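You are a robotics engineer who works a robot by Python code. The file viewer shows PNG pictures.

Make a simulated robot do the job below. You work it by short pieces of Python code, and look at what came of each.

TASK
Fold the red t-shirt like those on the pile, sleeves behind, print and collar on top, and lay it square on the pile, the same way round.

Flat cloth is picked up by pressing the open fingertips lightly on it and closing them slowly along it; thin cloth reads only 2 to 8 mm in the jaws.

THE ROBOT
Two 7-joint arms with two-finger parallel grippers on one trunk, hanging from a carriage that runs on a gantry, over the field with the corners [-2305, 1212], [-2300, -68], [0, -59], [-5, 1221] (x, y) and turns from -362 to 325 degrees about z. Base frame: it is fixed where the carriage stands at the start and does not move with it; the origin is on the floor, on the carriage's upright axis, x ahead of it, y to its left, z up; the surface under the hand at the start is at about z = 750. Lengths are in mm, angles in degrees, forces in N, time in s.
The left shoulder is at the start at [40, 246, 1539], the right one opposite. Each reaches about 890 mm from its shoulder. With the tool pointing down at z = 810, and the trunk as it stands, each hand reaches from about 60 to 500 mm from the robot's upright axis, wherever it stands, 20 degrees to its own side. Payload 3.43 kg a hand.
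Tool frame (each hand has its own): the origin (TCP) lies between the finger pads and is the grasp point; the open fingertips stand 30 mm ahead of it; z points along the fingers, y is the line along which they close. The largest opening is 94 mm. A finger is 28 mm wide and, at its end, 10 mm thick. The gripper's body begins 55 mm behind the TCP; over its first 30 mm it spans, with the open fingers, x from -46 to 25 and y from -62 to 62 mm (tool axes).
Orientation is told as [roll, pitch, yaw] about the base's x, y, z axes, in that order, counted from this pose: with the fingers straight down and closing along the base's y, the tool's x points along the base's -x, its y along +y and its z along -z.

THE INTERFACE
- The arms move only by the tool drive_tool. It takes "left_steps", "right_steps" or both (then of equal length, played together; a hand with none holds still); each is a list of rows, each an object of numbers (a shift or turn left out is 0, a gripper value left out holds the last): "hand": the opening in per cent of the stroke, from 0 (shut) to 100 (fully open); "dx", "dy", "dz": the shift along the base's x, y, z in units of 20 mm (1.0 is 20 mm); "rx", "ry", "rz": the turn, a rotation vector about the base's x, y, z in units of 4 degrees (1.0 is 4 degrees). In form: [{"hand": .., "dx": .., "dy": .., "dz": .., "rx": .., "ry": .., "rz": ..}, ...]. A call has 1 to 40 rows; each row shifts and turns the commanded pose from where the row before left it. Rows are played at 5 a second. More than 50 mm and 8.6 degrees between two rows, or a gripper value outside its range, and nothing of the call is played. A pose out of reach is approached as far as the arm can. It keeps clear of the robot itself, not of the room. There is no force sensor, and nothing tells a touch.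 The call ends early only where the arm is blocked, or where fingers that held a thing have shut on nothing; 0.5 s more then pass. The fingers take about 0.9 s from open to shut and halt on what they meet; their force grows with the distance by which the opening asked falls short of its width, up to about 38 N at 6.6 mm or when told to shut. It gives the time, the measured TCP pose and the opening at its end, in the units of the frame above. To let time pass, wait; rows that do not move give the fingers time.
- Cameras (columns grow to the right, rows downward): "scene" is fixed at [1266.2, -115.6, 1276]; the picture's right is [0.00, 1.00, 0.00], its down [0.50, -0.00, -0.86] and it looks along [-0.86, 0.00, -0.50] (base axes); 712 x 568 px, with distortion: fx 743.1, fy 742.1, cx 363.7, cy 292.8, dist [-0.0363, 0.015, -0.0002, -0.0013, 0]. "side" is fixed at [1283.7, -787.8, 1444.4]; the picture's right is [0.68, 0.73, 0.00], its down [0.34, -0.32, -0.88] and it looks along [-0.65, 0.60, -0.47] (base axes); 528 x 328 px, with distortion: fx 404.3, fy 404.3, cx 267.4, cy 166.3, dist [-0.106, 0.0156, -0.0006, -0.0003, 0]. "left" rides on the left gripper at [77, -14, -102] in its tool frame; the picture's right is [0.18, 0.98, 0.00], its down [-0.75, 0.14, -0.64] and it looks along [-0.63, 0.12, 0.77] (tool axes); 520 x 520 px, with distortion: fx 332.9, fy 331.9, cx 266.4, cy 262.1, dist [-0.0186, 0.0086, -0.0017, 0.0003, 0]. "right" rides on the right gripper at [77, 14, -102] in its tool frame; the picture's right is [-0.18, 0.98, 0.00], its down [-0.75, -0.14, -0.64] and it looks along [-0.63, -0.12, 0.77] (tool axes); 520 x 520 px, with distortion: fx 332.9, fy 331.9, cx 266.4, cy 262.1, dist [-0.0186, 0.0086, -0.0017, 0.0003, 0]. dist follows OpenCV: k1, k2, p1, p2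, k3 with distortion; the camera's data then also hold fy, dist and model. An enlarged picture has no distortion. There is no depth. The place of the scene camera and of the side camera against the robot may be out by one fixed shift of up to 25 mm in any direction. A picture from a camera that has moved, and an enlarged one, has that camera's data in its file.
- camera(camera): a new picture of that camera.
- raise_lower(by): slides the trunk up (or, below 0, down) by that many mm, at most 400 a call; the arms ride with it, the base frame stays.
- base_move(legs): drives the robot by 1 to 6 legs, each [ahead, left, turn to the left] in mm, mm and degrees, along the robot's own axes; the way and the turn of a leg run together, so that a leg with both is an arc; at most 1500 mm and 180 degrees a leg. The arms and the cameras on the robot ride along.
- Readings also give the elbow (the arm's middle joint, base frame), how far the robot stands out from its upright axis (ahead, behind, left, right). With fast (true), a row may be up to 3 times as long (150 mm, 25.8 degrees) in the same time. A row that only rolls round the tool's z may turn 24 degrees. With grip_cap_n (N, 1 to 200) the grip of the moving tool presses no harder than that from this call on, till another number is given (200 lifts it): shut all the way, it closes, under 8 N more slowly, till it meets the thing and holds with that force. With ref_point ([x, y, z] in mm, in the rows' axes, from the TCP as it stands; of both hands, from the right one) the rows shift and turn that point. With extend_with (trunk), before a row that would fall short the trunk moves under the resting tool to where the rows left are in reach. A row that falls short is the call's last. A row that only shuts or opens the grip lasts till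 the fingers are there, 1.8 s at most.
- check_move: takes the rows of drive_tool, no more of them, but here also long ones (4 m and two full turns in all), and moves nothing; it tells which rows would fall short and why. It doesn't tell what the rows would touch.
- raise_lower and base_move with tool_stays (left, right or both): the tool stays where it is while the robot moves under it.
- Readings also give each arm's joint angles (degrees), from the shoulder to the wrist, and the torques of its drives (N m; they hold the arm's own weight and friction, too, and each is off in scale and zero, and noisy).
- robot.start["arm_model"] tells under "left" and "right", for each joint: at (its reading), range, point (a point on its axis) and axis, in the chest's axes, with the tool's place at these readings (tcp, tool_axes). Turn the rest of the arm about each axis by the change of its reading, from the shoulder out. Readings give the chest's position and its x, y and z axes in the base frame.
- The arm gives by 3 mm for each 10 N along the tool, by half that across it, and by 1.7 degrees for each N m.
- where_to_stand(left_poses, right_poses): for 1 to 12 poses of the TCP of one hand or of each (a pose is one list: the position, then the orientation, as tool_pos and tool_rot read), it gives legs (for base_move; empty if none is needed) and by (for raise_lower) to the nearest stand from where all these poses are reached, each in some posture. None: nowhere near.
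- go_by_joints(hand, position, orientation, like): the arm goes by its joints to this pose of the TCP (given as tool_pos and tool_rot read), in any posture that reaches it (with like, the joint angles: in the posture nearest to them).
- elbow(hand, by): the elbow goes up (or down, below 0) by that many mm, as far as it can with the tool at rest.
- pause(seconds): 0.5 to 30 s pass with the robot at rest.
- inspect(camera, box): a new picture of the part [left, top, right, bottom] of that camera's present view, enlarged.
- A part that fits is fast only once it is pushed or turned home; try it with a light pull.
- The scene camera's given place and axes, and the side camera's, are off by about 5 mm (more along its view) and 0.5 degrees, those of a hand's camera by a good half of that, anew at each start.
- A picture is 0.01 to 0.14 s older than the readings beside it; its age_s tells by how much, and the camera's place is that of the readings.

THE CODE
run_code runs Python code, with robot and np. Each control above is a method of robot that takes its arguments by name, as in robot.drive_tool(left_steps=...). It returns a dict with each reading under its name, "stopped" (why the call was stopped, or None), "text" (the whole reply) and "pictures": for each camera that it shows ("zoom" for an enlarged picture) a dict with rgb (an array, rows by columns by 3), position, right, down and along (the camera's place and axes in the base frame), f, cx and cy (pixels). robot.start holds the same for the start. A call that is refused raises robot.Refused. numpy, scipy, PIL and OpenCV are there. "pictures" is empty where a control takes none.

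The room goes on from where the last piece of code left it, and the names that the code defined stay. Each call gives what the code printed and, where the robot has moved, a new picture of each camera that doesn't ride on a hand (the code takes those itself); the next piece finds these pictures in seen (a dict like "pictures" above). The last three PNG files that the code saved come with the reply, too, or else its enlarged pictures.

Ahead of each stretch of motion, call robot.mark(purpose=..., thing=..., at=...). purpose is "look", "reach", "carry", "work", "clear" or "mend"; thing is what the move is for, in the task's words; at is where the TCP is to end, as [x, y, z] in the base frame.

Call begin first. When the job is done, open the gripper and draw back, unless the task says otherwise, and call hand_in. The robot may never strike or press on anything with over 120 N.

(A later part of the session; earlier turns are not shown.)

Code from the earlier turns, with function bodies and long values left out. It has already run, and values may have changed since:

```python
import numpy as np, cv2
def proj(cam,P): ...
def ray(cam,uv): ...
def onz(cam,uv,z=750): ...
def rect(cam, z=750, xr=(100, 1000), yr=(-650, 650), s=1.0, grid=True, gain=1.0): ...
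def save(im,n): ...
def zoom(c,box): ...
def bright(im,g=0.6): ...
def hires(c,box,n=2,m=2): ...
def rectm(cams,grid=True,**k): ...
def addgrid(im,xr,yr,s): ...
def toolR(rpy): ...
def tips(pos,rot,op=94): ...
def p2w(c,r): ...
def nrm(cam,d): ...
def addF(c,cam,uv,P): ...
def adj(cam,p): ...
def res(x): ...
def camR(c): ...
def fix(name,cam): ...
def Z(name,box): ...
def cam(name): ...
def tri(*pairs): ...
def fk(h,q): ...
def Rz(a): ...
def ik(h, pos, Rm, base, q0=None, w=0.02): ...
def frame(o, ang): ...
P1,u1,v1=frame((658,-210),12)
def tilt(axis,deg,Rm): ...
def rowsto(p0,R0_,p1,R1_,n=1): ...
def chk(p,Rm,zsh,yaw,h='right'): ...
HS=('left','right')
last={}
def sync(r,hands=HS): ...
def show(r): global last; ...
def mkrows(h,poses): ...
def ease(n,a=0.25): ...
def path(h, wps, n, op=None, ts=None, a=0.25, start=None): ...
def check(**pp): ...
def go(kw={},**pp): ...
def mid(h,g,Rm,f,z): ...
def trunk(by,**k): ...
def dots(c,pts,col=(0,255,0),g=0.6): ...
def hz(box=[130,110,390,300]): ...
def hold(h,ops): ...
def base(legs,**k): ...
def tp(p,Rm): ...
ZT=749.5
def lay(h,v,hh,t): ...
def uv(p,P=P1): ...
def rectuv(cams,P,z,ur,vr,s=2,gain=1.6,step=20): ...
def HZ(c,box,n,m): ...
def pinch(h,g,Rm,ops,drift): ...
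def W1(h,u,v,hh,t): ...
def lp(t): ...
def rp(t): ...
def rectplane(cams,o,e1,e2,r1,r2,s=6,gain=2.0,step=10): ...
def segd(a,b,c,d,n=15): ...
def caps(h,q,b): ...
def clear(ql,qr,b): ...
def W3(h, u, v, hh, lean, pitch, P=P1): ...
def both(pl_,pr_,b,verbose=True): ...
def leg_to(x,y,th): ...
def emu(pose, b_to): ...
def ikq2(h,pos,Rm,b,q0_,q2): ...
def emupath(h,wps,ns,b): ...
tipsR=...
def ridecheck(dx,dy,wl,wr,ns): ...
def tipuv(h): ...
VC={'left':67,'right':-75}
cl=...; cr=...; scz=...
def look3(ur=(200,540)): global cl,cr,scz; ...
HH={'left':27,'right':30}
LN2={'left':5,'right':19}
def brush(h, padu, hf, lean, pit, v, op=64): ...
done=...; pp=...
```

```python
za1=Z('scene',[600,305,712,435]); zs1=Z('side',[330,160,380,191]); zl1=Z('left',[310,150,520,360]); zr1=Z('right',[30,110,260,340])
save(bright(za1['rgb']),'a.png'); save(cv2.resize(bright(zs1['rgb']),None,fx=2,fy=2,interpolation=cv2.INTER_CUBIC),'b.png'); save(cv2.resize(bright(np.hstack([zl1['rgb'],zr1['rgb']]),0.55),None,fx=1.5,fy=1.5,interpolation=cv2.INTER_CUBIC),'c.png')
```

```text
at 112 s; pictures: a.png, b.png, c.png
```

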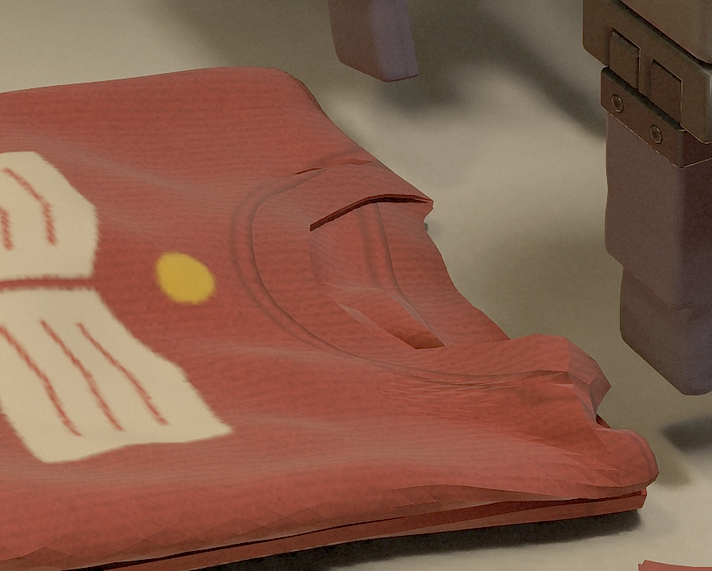

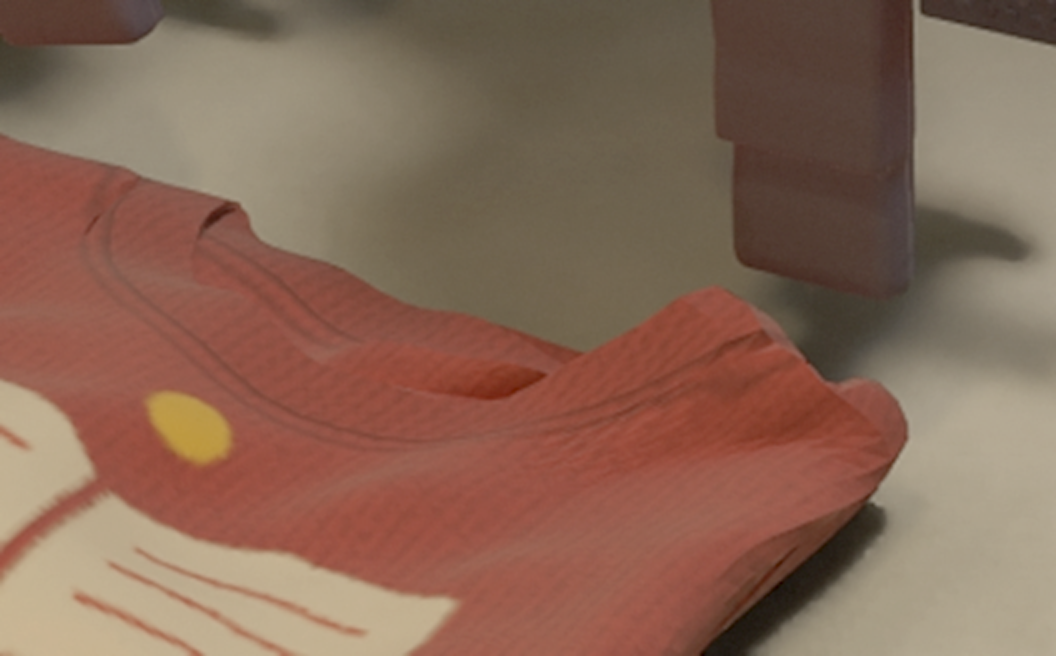

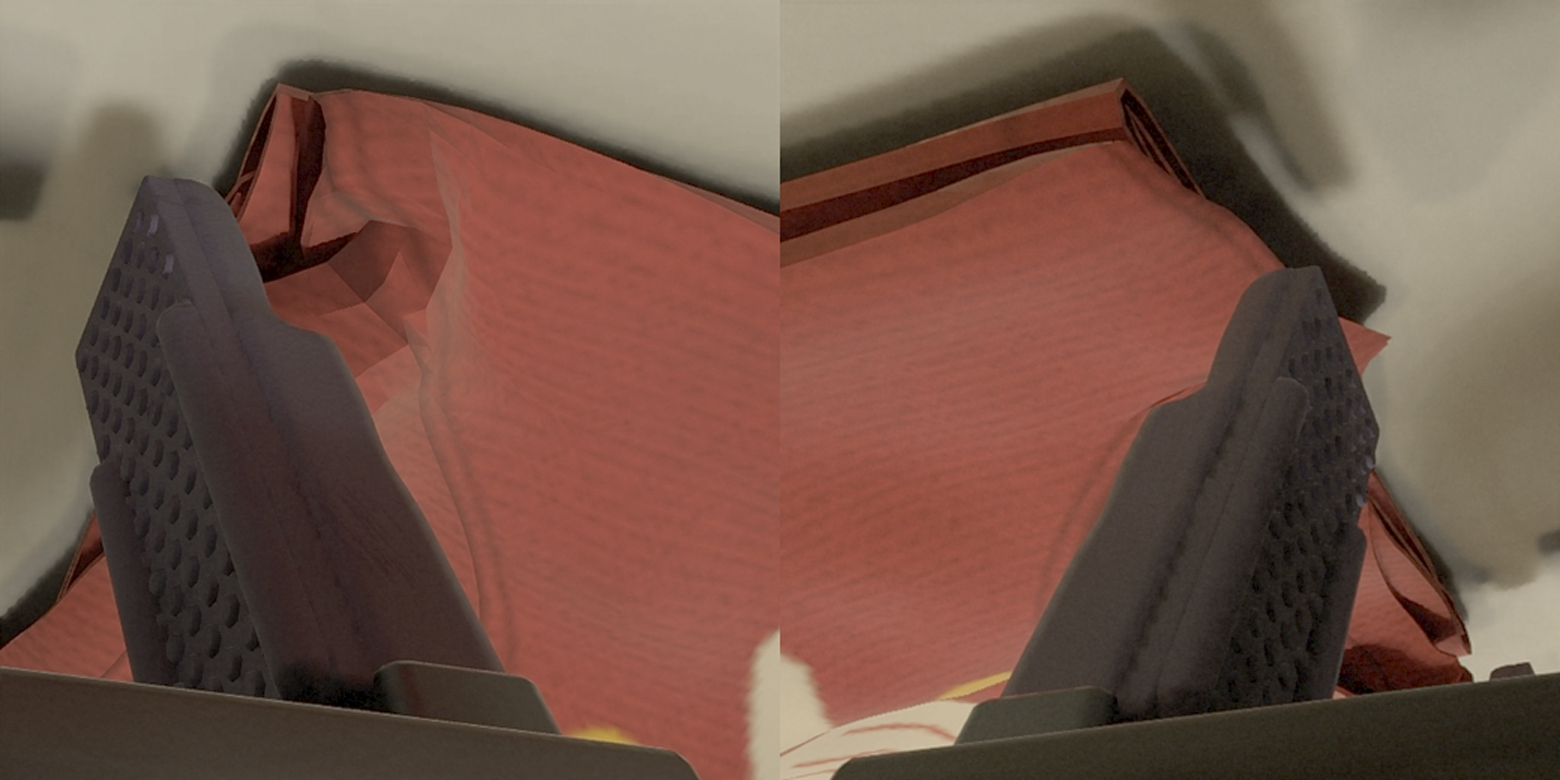

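```python
print('far hem corner',uv(onz(zl1,[[278/1.5,86/1.5]],756)),'near hem corner',uv(onz(zr1,[[(1120-780)/1.5,80/1.5]],756)))
P_,e=tri((zl1,(278/1.5,86/1.5)),(za1,(647,492))); print('far hem corner tri',uv(P_),P_[2]-ZT,e)
P_,e=tri((zs1,(235/2,203/2)),(za1,(432,202)),(zr1,((1390-780)/1.5,338/1.5))); print('near collar tip',uv(P_),P_[2]-ZT,e)
P_,e=tri((zs1,(190/2,428/2)),(za1,(185,279))); print('dot',uv(P_),P_[2]-ZT,e)
save(np.hstack([rectuv([cl],P1,765,(380,520),(-130,130),s=3),rectuv([cr],P1,765,(380,520),(-130,130),s=3)]),'a.png')
def scoop(h,ui,v,hi,g,p,lean,P=P1):
    # pose from the inner (-u) fingertip's edge: place ui, height hi of its lowest corner
    return W3(h,ui+g/2*np.cos(np.radians(p)),v,hi-g/2*np.sin(np.radians(p))+13*np.sin(np.radians(abs(lean))),lean,p,P)
for dy in (100,160,220):
    for lr in (8,14):
        print(dy,lr)
        ridecheck(10,dy,[scoop('left',415,66,45,70,8,0),scoop('left',415,66,11,70,8,0),scoop('left',415,66,11,18,25,0),scoop('left',400,66,230,18,45,0)],
                        [scoop('right',415,-72,45,70,8,lr),scoop('right',415,-72,11,70,8,lr),scoop('right',415,-72,11,18,25,lr),scoop('right',400,-72,230,18,45,lr)],[14,3,8,12])
```

```text
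far hem corner [[480.   84.7]] near hem corner [[480.9 -97.5]]
far hem corner tri [[480.3  85.1]] 8.5 [0.2, 0.2]
near collar tip [[498.  -40.1]] 9.5 [1.0, 0.5, 0.7]
dot [[397.7  -1.5]] 24.700000000000045 [0.2, 0.2]
100 8
left_steps 37 max step 21.6 2.6
right_steps 37 max step 21.6 2.6
left hand would fall short: row 30, 32, 33, 34, 35, 36, 37 (row 30: the arm would meet the robot's body; short by 22.0 mm and 2.0 degrees; another posture of the arm reaches the last pose; with extend_with the robot looks for a place from which the rows are in reach)
right hand would fall short: row 29, 32 (row 29: the arm would meet the robot's body; short by 12.0 mm and 1.0 degrees; the last pose is in reach with the trunk moved by 100.0 mm; with extend_with the robot looks for a place from which the rows are in reach)
100 14
left_steps 37 max step 21.6 2.6
right_steps 37 max step 21.6 2.6
left hand would fall short: row 30, 32, 33, 34, 35, 36, 37 (row 30: the arm would meet the robot's body; short by 22.0 mm and 2.0 degrees; another posture of the arm reaches the last pose; with extend_with the robot looks for a place from which the rows are in reach)
right hand would fall short: row 31, 32, 33, 34, 35, 37 (row 31: joint 2, 5 at its end (1 is at the shoulder); short by 22.0 mm and 2.0 degrees; another posture of the arm reaches the last pose; with extend_with the robot looks for a place from which the rows are in reach)
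160 8
left_steps 37 max step 21.6 2.6
right_steps 37 max step 21.6 2.6
left hand would fall short: row 31 (row 31: the arm would meet the robot's body; short by 9.0 mm and 1.0 degrees; another posture of the arm reaches the last pose; with extend_with the robot looks for a place from which the rows are in reach)
right hand would fall short: row 32, 33, 34, 35, 37 (row 32: joint 2, 5 at its end (1 is at the shoulder); short by 11.0 mm and 1.0 degrees; the last pose is in reach with the trunk moved by 50.0 mm; with extend_with the robot looks for a place from which the rows are in reach)
160 14
left_steps 37 max step 21.6 2.6
right_steps 37 max step 21.6 2.6
left hand would fall short: row 31 (row 31: the arm would meet the robot's body; short by 9.0 mm and 1.0 degrees; another posture of the arm reaches the last pose; with extend_with the robot looks for a place from which the rows are in reach)
right hand would fall short: row 37 (row 37: joint 2, 5 at its end (1 is at the shoulder); short by 8.0 mm and 1.0 degrees; the last pose is in reach with the trunk moved by 50.0 mm; with extend_with the robot looks for a place from which the rows are in reach)
220 8
left_steps 37 max step 25.2 2.6
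right_steps 37 max step 25.2 2.6
left hand would fall short: row 34 (row 34: the arm would meet the robot's body; short by 20.0 mm and 2.0 degrees; another posture of the arm reaches the last pose; with extend_with the robot looks for a place from which the rows are in reach)
220 14
left_steps 37 max step 25.2 2.6
right_steps 37 max step 25.2 2.6
left hand would fall short: row 34 (row 34: the arm would meet the robot's body; short by 20.0 mm and 2.0 degrees; another posture of the arm reaches the last pose; with extend_with the robot looks for a place from which the rows are in reach)
at 112 s; pictures: scene, side, a.png
```

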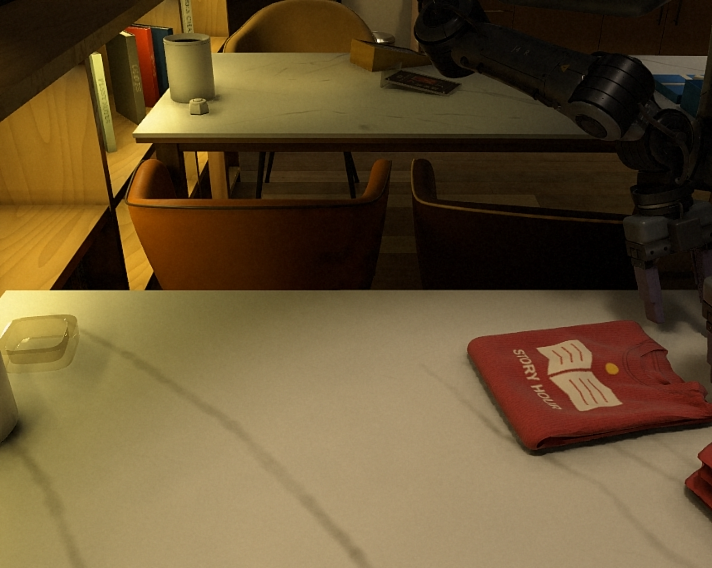

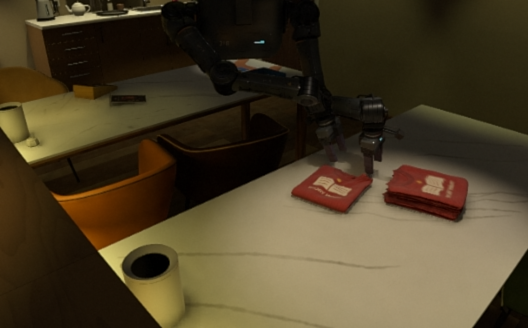

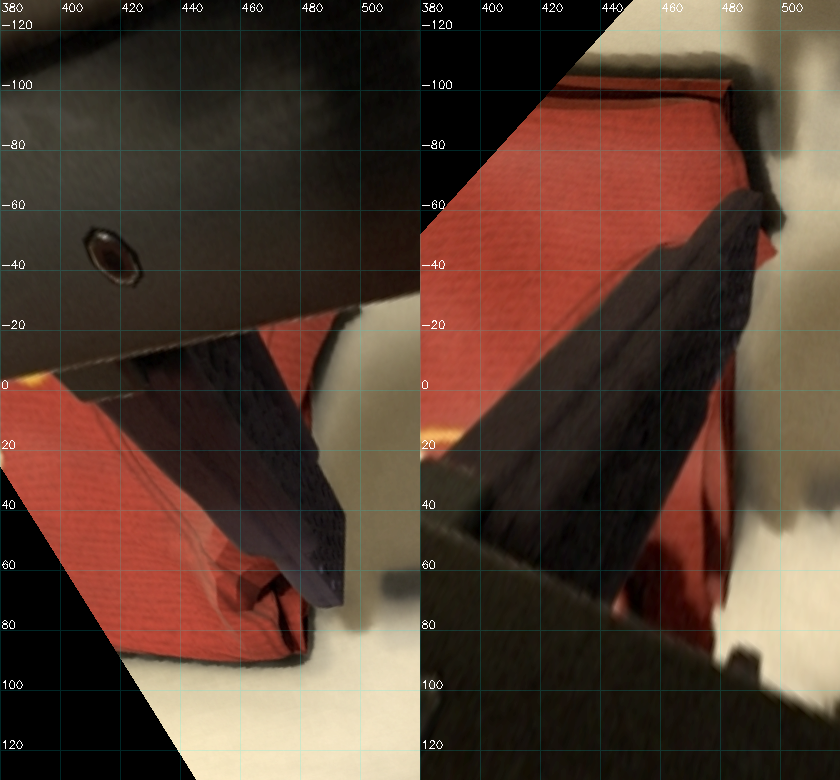

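```python
AX=17.5; ax=np.array([np.cos(np.radians(AX)),np.sin(np.radians(AX)),0]); tx=np.array([-ax[1],ax[0],0])
def BP(h,c,ang,hh,pit,lean,half=69):
    P,_,_=frame(c,ang); return W3(h,0,half if h=='left' else -half,hh,lean,pit,P)
c0=P1(428,-4)[:2]; print(c0,last['chest position'])
def carry(h,b):
    bo=np.array(b[:2]); dirv=lambda a:np.array([np.cos(np.radians(a)),np.sin(np.radians(a))])
    ln={'left':(0,-2,-4,-6),'right':(9,9,8,6)}[h]
    return [BP(h,P1(385,2)[:2],14,85,30,ln[0]),BP(h,c0+[55,-95],28,175,42,ln[1]),BP(h,c0+[105,-140],50,240,56,ln[2]),BP(h,bo+800*dirv(-27),69.5,262,66,ln[3])]
for dy in (130,170):
    b=(last['robot x, y, heading'][0]+10,last['robot x, y, heading'][1]+dy,last['robot x, y, heading'][2],last['chest position'][2])
    print(dy,carry('left',b)[-1][0],carry('right',b)[-1][0])
    ridecheck(10,dy,[scoop('left',418,64,45,70,8,0),scoop('left',418,64,11,18,25,0)]+carry('left',b),
                    [scoop('right',418,-73,45,70,8,9),scoop('right',418,-73,11,18,25,9)]+carry('right',b),[8,6,6,6,6,6])
```

```text
[565.10120593 207.81552635] [-14.7, 251.9, 1237.8]
130 [ 708.63757634   98.42058091 1023.63525492] [ 658.11255936  -36.71471547 1023.63525492]
left_steps 38 max step 30.0 5.0
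right_steps 38 max step 30.0 5.1
every row is in reach
170 [ 708.63757634  138.42058091 1023.63525492] [ 658.11255936    3.28528453 1023.63525492]
left_steps 38 max step 36.2 5.0
right_steps 38 max step 36.2 5.1
every row is in reach
at 112 s; pictures: scene, side
```

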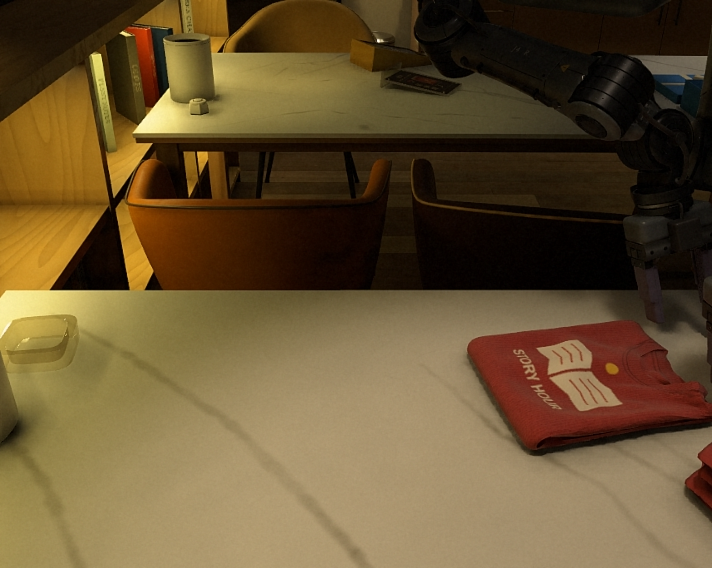

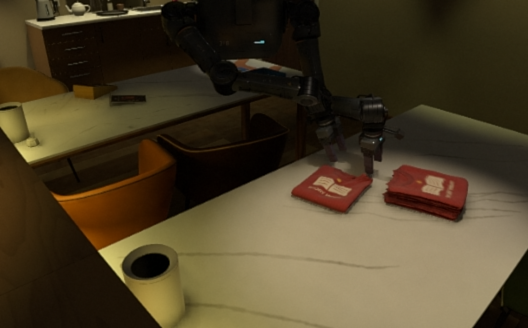

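```python
def ST(s,t): return (s*ax+t*tx)[:2]
def placewp(h,sfar=950,t=66):
    ln={'left':-7,'right':7}[h]
    return [BP(h,ST(sfar,t),AX+90,262,70,ln),BP(h,ST(sfar,t),AX+90,225,68,ln),BP(h,ST(880,t),AX+90,140,45,ln),BP(h,ST(816,t),AX+90,76,25,ln),BP(h,ST(800,t),AX+90,80,15,ln)]
for b in [(-4,280,5,1238),(-4,280,5,1180),(-4,300,5,1180),(-4,260,7,1180),(-4,280,5,1130)]:
    print(b,[[ik(h,*w,b,[60,-10 ,0,40,0,-40,-70 if h=='left' else -100])[1] for w in placewp(h)] for h in HS],[ik(h,*placewp(h)[0],b,[60,-10 ,0,40,0,-40,-70 if h=='left' else -100])[0] for h in HS])
b0=(last['robot x, y, heading'][0]+10,last['robot x, y, heading'][1]+140,last['robot x, y, heading'][2],last['chest position'][2])
for b in [(-4,280,5,1238),(-4,280,5,1180),(-4,280,5,1130)]:
    pp={}
    for h in HS:
        a=emupath(h,carry(h,b0)[1:],[5,4,4],b0); s0=a[-1][:2]
        for w in placewp(h):
            w=emu(w,b); a+=path(h,[w[:2]],5,start=s0); s0=w[:2]
        pp[h]=a
    print(b); check(**pp)
```

```text
(-4, 280, 5, 1238) [[np.float64(0.0), np.float64(0.0), np.float64(0.0), np.float64(0.0), np.float64(0.0)], [np.float64(0.0), np.float64(4.0), np.float64(0.0), np.float64(0.0), np.float64(2.7)]] [array([ 59., -15., -21.,  34.,  25., -27., -78.]), array([ 65.,  -9.,   8.,  23., -11., -21., -99.])]
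(-4, 280, 5, 1180) [[np.float64(0.0), np.float64(0.0), np.float64(0.0), np.float64(0.0), np.float64(0.0)], [np.float64(0.0), np.float64(0.0), np.float64(0.0), np.float64(0.0), np.float64(0.0)]] [array([ 60., -13., -23.,  41.,  26., -36., -80.]), array([ 64., -10.,   8.,  34., -11., -30., -98.])]
(-4, 300, 5, 1180) [[np.float64(0.0), np.float64(0.0), np.float64(0.0), np.float64(0.0), np.float64(0.0)], [np.float64(0.0), np.float64(0.0), np.float64(0.0), np.float64(0.0), np.float64(0.0)]] [array([ 62., -16., -24.,  37.,  27., -35., -79.]), array([ 63.,  -9.,   9.,  37., -13., -32., -98.])]
(-4, 260, 7, 1180) [[np.float64(0.0), np.float64(0.0), np.float64(0.0), np.float64(0.0), np.float64(0.0)], [np.float64(0.0), np.float64(0.0), np.float64(0.0), np.float64(0.0), np.float64(0.0)]] [array([ 61., -14., -22.,  39.,  23., -35., -79.]), array([ 63., -10.,   7.,  37.,  -9., -31., -98.])]
(-4, 280, 5, 1130) [[np.float64(0.0), np.float64(0.0), np.float64(0.0), np.float64(0.0), np.float64(0.0)], [np.float64(0.0), np.float64(0.0), np.float64(0.0), np.float64(0.0), np.float64(0.0)]] [array([ 63., -13., -24.,  44.,  25., -42., -79.]), array([ 67., -11.,   9.,  38., -10., -36., -97.])]
(-4, 280, 5, 1238)
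left_steps 38 max step 78.6 13.7
right_steps 38 max step 87.4 13.7
right hand would fall short: row 22, 23 (row 22: the arm is stretched; short by 8.0 mm and 0.0 degrees; the last pose is in reach with the trunk moved by -50.0 mm; with extend_with the robot looks for a place from which the rows are in reach)
(-4, 280, 5, 1180)
left_steps 38 max step 78.6 13.7
right_steps 38 max step 87.4 13.7
every row is in reach
(-4, 280, 5, 1130)
left_steps 38 max step 78.6 13.7
right_steps 38 max step 87.4 13.7
every row is in reach
at 112 s; pictures: scene, side
```

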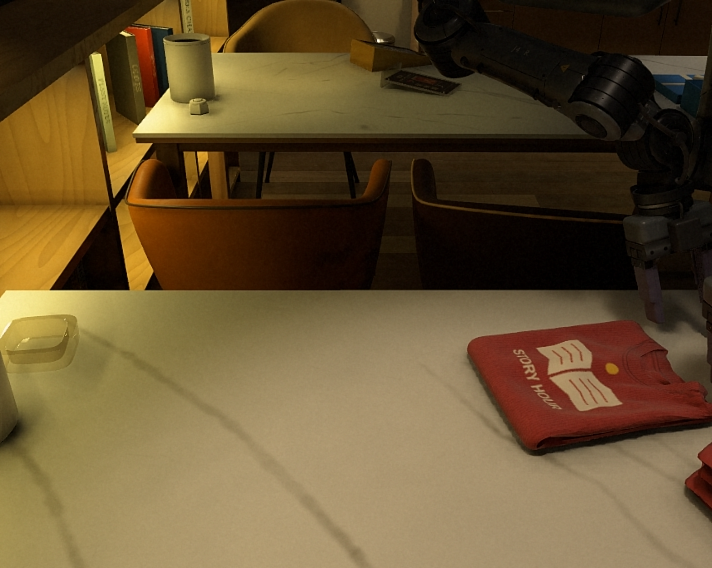

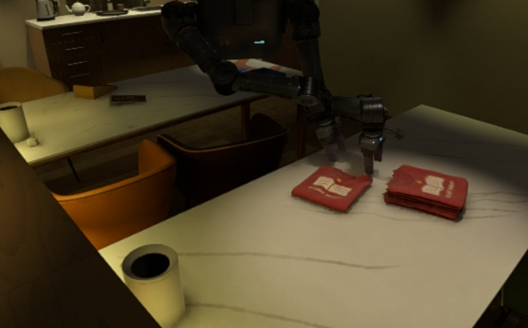

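```python
robot.mark(purpose='reach',thing='folded red t-shirt',at=[float(v) for v in scoop('right',418,-73,11,70,8,9)[0]])
d=Rz(-last['robot x, y, heading'][2])@np.array([7,140,0])
r=base([[float(d[0]),float(d[1]),0]],tool_stays='both'); print(r.get('cut short'),r['chest position'])
VS={'left':63,'right':-74}; LS={'left':0,'right':9}; UI={'left':416,'right':421}
pp={h:path(h,[scoop(h,UI[h]+45,VS[h],50,70,-2,(LS[h]+{'left':3,'right':19}[h])/2),scoop(h,UI[h],VS[h],40,70,8,LS[h])],9,op=70) for h in HS}
if check(**pp):
    r=go(**pp)
    cl,cr=cam('left'),cam('right')
    save(cv2.resize(np.hstack([dots(c,tipsR(scoop(h,UI[h],VS[h],11,70,8,LS[h]),70))[:360] for h,c in (('left',cl),('right',cr))]),None,fx=1.6,fy=1.6,interpolation=cv2.INTER_CUBIC),'a.png')
    save(np.hstack([rectuv([cl],P1,760,(380,520),(-130,130),s=3),rectuv([cr],P1,760,(380,520),(-130,130),s=3)]),'b.png')
```

```text
t 116.1 stopped None base [-7.4, 388.8, -32.9] chest z 1237.8
  left [612.0, 310.1, 819.7] [-12.2, 3.2, -169.0] open 64.3 cmd [612.  310.1 819.7] 
     q [30.1, 0.7, 5.8, 72.3, -39.0, -112.2, -103.2] tq [19.12, 0.29, 0.58, 8.57, 0.01, -0.22, -0.02] elbow [329.0, 471.0, 960.0]
  right [472.1, 281.0, 821.7] [12.6, -18.7, 8.0] open 63.9 cmd [472.1 281.  821.7] 
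     q [54.9, -4.6, -70.2, 66.0, -67.7, -33.6, 96.2] tq [17.92, -4.62, 8.75, 5.13, 0.6, 0.21, 0.07] elbow [156.0, 54.0, 1054.0]
None [-8.3, 388.5, 1237.8]
left_steps 9 max step 12.5 2.8
right_steps 9 max step 12.6 3.0
every row is in reach
t 118.3 stopped None base [-7.4, 388.8, -32.9] chest z 1237.8
  left [625.5, 247.9, 814.8] [8.0, 0.0, -168.0] open 70.3 cmd [625.1 248.  814.3] 
     q [31.4, -4.3, 14.4, 70.2, -38.7, -97.0, -107.1] tq [19.38, -0.68, -1.19, 8.58, -0.11, 0.15, 0.04] elbow [320.0, 447.0, 965.0]
  right [485.9, 223.2, 815.8] [-8.1, -8.8, 13.5] open 69.9 cmd [485.4 223.4 816. ] 
     q [63.5, -14.2, -77.0, 48.2, -76.8, -41.2, 96.6] tq [18.14, -3.97, 7.93, 4.16, 0.14, -0.22, 0.11] elbow [195.0, 96.0, 1101.0]
at 118 s; pictures: scene, side, a.png, b.png
```

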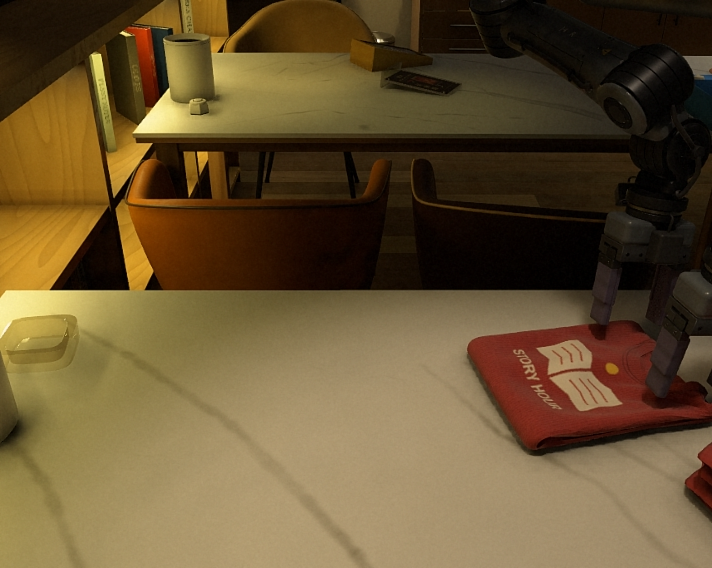

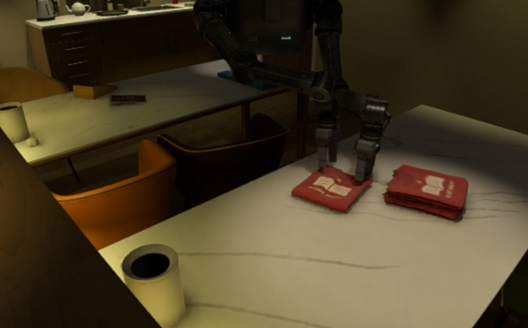

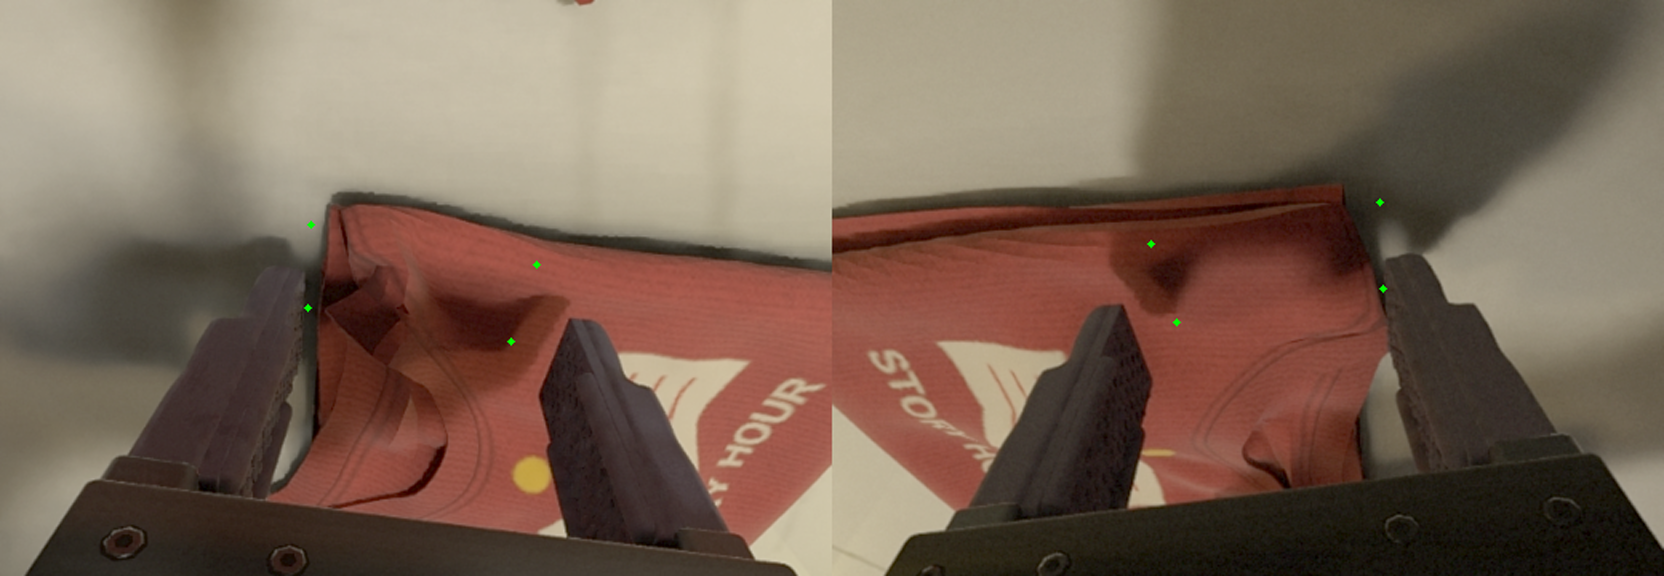

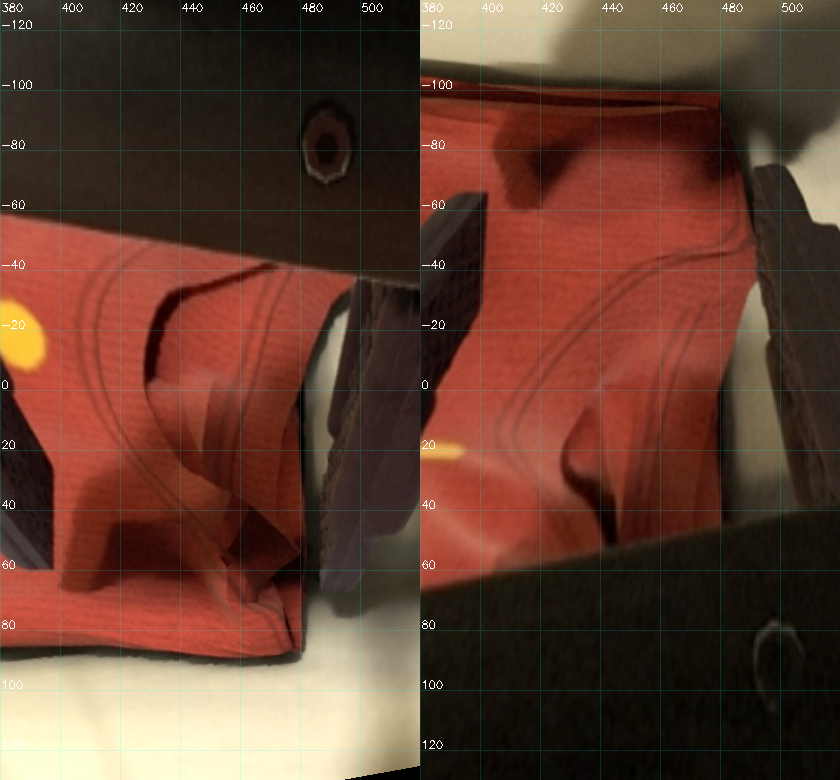

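```python
UI={'left':418,'right':421}
pp={h:path(h,[scoop(h,UI[h],VS[h],8.5,70,7,LS[h])],5) for h in HS}
def fing(h,r):
    p=np.array(r[h+'_tool_pos']); Rm=toolR(r[h+'_tool_rot']); T=tipsR((p,Rm),r[h+'_opening'])
    return np.c_[uv(T),(T[:,2]-ZT).round(1)].tolist()
if check(**pp):
    r=go(**pp)
    for h in HS: print(h,fing(h,r))
    a,b,im=hz([140,90,400,300]); save(cv2.resize(im,None,fx=1.5,fy=1.5,interpolation=cv2.INTER_CUBIC),'a.png')
    z=Z('scene',[600,315,712,445]); save(bright(z['rgb']),'b.png')
```

```text
left_steps 5 max step 7.5 0.2
right_steps 5 max step 7.5 0.2
every row is in reach
t 119.6 stopped None base [-7.4, 388.9, -32.9] chest z 1238.0
  left [625.2, 249.0, 785.7] [7.1, 0.2, -168.0] open 70.3 cmd [624.7 249.5 783.5] 
     q [30.7, -1.7, 10.7, 66.1, -37.7, -92.2, -105.8] tq [18.55, -0.13, 0.2, 7.08, 0.04, 0.04, -0.04] elbow [325.0, 460.0, 963.0]
  right [486.0, 222.3, 786.6] [-7.1, -8.9, 13.2] open 69.9 cmd [485.5 223.  785.2] 
     q [61.4, -14.3, -78.7, 45.0, -71.3, -40.0, 92.1] tq [16.92, -3.93, 7.11, 3.36, 0.46, -0.06, 0.05] elbow [190.0, 100.0, 1090.0]
left [[487.0, 49.5, 2.0], [487.0, 77.5, 2.1], [417.2, 49.4, 10.7], [417.2, 77.4, 10.8]]
right [[420.6, -59.8, 14.1], [420.0, -87.4, 9.8], [490.0, -59.9, 5.6], [489.4, -87.6, 1.3]]
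at 120 s; pictures: scene, side, a.png, b.png
```

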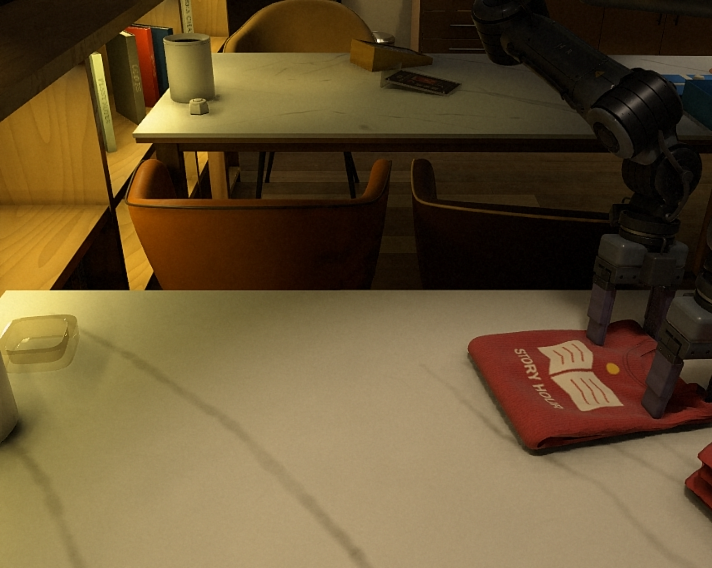

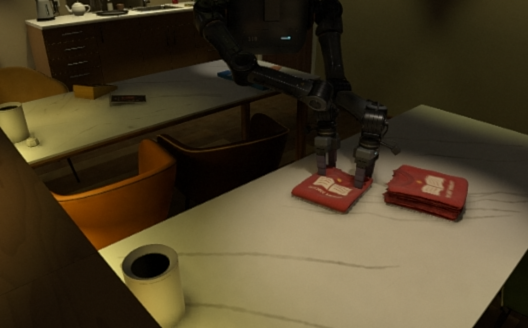

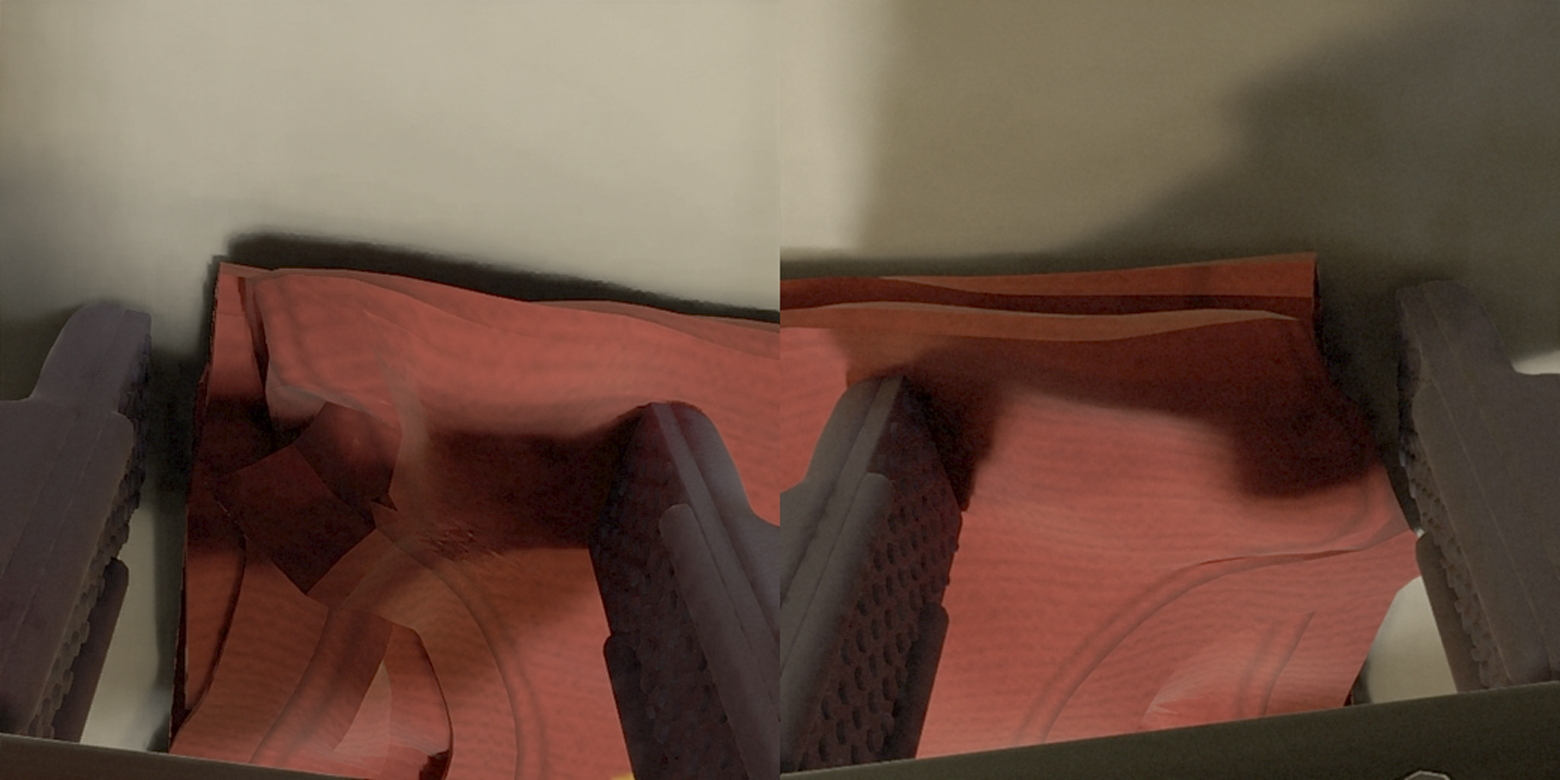

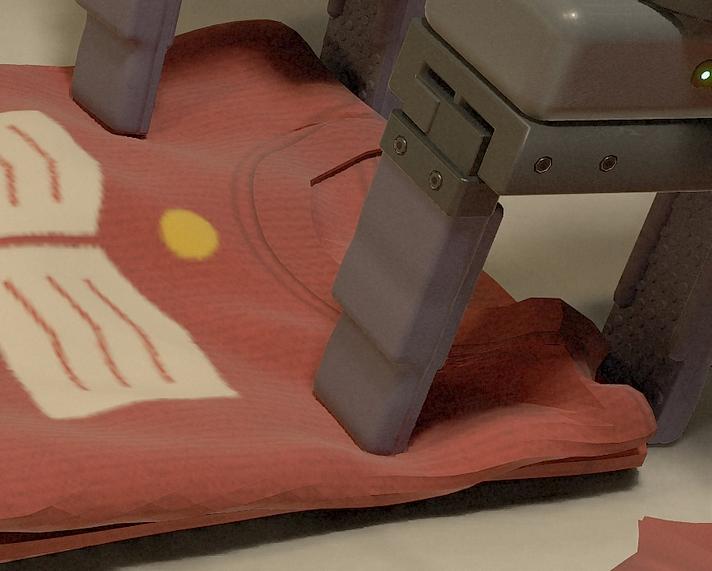

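```python
gs=list(range(66,21,-4)); HI={'left':8.5,'right':8.0}
pp={}
for h in HS:
    pp[h]=[scoop(h,UI[h],VS[h],HI[h],g+2,np.degrees(np.arcsin(9.5/(g+8))),LS[h])+(g,) for g in gs]
    pp[h]+=[scoop(h,UI[h],VS[h],HI[h],g,p,LS[h])+(0,) for g,p in ((20,20.5),(17,22),(16,22.5))]+[scoop(h,UI[h],VS[h],HI[h],16,22.5,LS[h])+(0,)]
if check(**pp):
    r=go(dict(grip_cap_n=20),**pp)
    for h in HS: print(h,fing(h,r))
    a,b,im=hz([160,90,380,290]); save(cv2.resize(bright(np.hstack([a['rgb'],b['rgb']]),0.5),None,fx=1.5,fy=1.5,interpolation=cv2.INTER_CUBIC),'a.png')
    z=Z('scene',[600,315,712,445]); save(bright(z['rgb']),'b.png')
    z=Z('side',[300,150,390,206]); save(cv2.resize(bright(z['rgb']),None,fx=2,fy=2,interpolation=cv2.INTER_CUBIC),'c.png')
```

```text
left_steps 16 max step 1.8 2.2
right_steps 16 max step 1.8 2.2
every row is in reach
t 123.3 stopped None base [-7.4, 388.8, -32.9] chest z 1237.8
  left [629.7, 230.9, 785.1] [22.8, 0.2, -167.8] open 13.4 cmd [628.8 230.4 782.7] 
     q [27.7, -5.3, 20.3, 69.6, -42.6, -80.9, -109.1] tq [16.37, -0.13, -0.99, 6.35, -0.04, 0.11, -0.09] elbow [302.0, 455.0, 952.0]
  right [490.4, 203.0, 785.5] [-23.0, -8.5, 15.4] open 11.9 cmd [489.6 203.8 783.8] 
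     q [62.1, -18.1, -85.6, 42.6, -70.8, -51.1, 95.2] tq [16.34, -3.72, 6.05, 2.27, -0.04, -0.31, 0.14] elbow [196.0, 122.0, 1094.0]
left [[431.7, 50.1, 5.3], [431.7, 78.1, 5.4], [419.3, 50.1, 10.5], [419.4, 78.1, 10.6]]
right [[422.7, -59.5, 13.1], [421.1, -87.1, 8.9], [433.7, -59.5, 8.5], [432.0, -87.1, 4.3]]
at 124 s; pictures: scene, side, a.png, b.png, c.png
```

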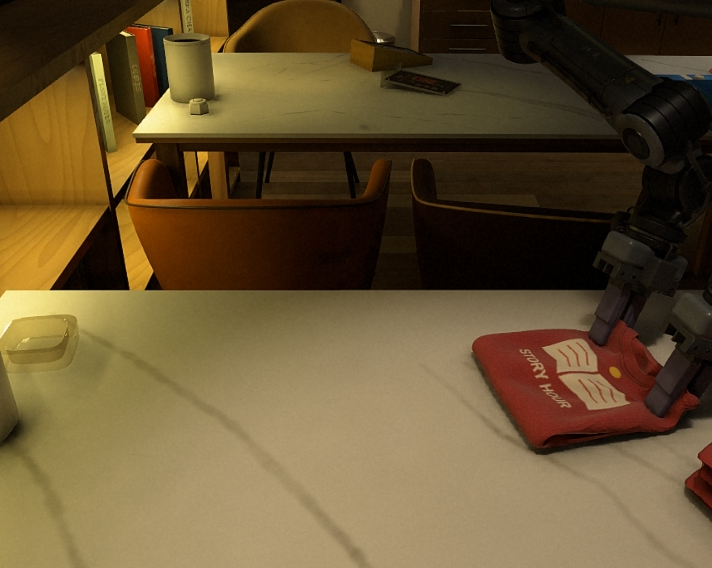

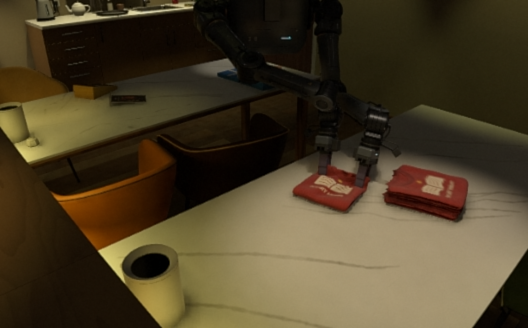

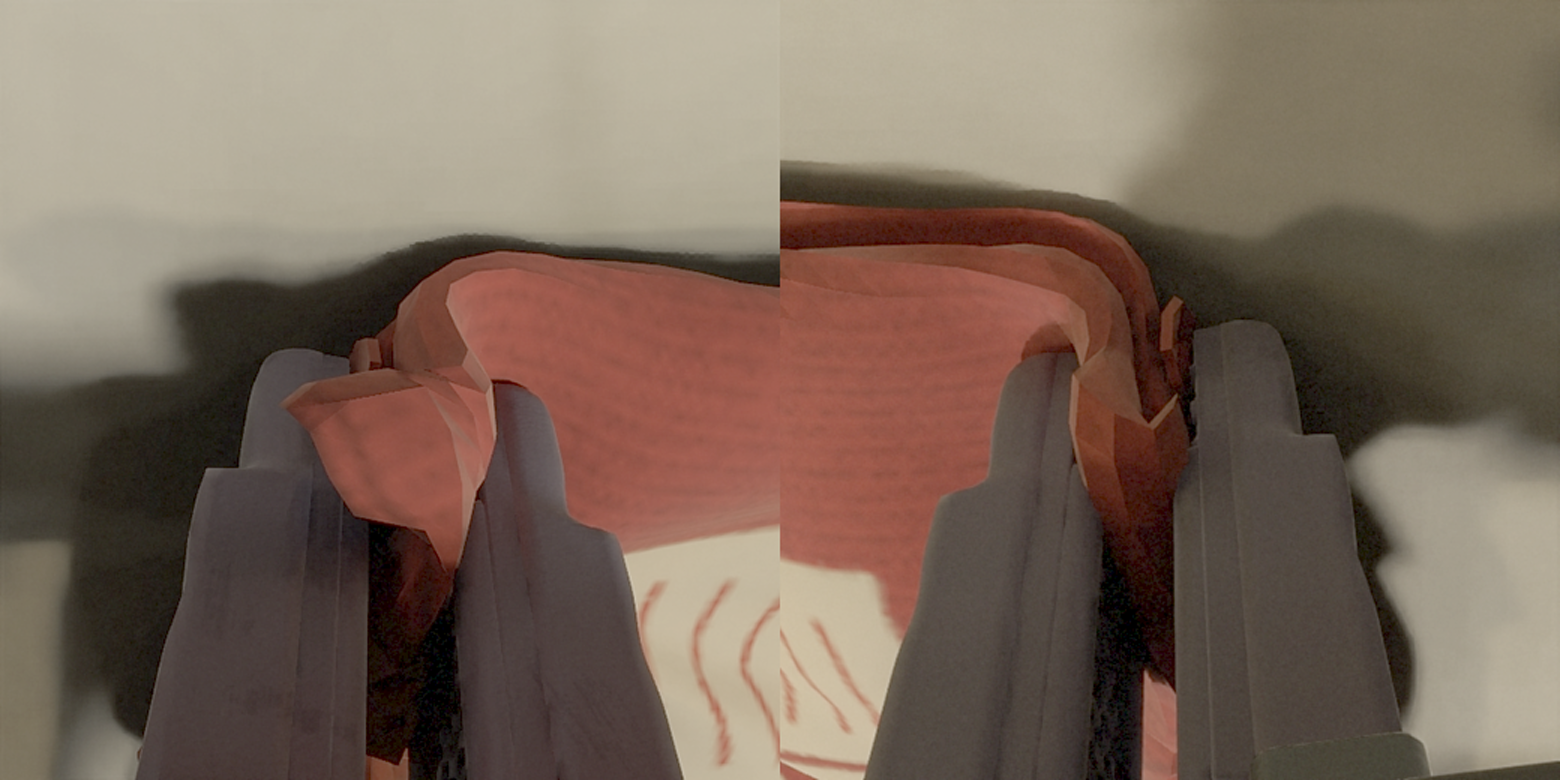

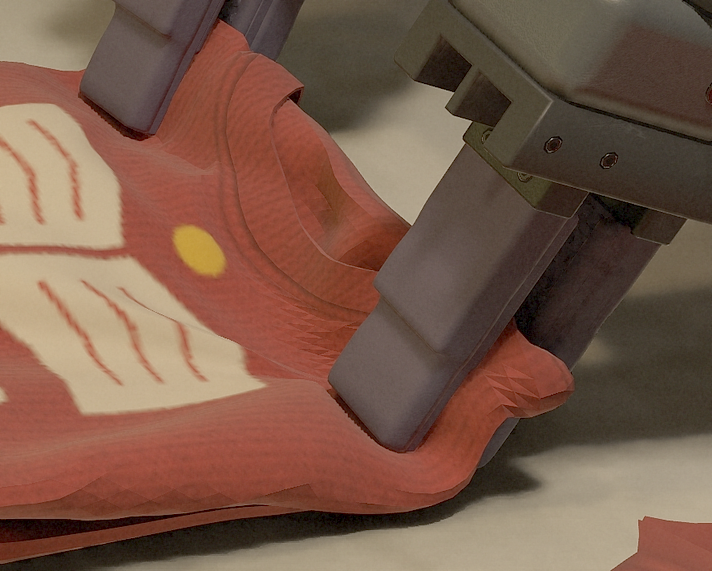

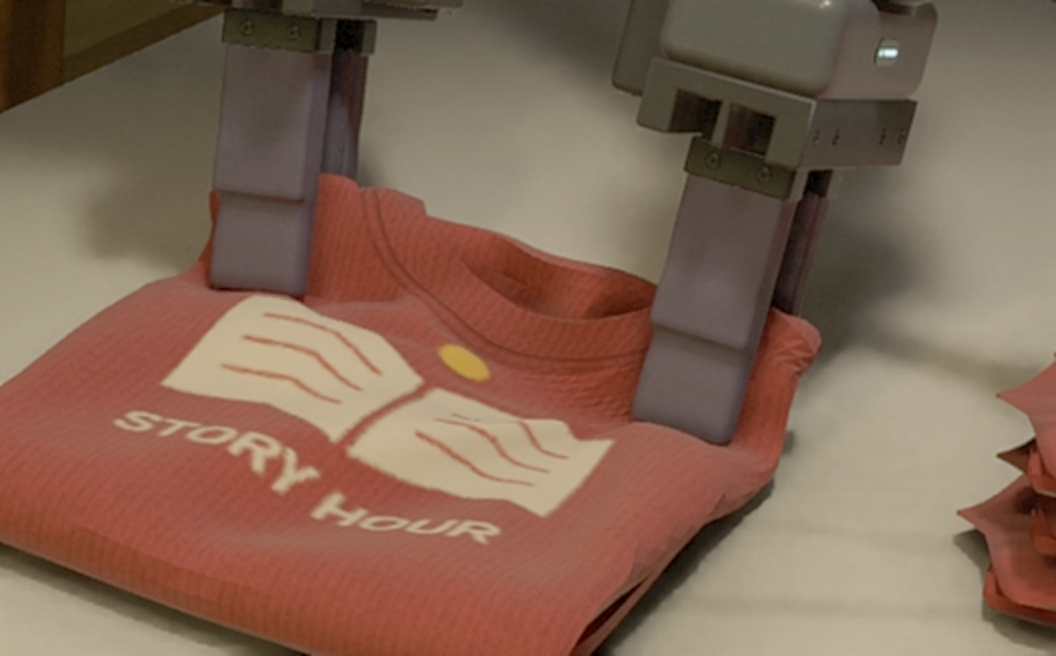

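```python
bnow=(last['chest position'][0],last['chest position'][1],last['robot x, y, heading'][2],last['chest position'][2])
CW={h:carry(h,bnow) for h in HS}
pp={h:path(h,[BP(h,P1(415,-3)[:2],12,40,24,{'left':0,'right':9}[h]),BP(h,P1(372,6)[:2],15,110,33,{'left':0,'right':9}[h])],10) for h in HS}
if check(**pp):
    robot.mark(purpose='carry',thing='folded red t-shirt',at=[float(v) for v in placewp('right')[3][0]])
    r=go(**pp)
    a,b,im=hz([90,20,450,320]); save(cv2.resize(bright(np.hstack([a['rgb'],b['rgb']]),0.5),None,fx=1.5,fy=1.5,interpolation=cv2.INTER_CUBIC),'a.png')
    z=Z('scene',[460,260,712,470]); save(bright(z['rgb']),'b.png')
```

```text
left_steps 10 max step 13.9 1.7
right_steps 10 max step 14.3 1.7
every row is in reach
t 126.2 stopped None base [-7.4, 388.9, -32.9] chest z 1237.0
  left [649.0, 188.7, 884.4] [33.1, 0.0, -164.9] open 11.5 cmd [648.9 188.8 884.7] 
     q [35.1, -13.1, 29.3, 75.4, -46.5, -85.6, -107.2] tq [20.4, -0.73, -3.42, 7.95, -0.21, 0.7, -0.02] elbow [305.0, 404.0, 980.0]
  right [511.5, 151.6, 884.3] [-33.2, -7.4, 19.9] open 11.3 cmd [511.2 151.6 884.4] 
     q [76.0, -16.8, -91.9, 49.2, -83.7, -45.5, 104.9] tq [19.66, -2.46, 8.22, 0.87, -0.12, -0.63, -0.02] elbow [216.0, 100.0, 1160.0]
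at 126 s; pictures: scene, side, a.png, b.png
```

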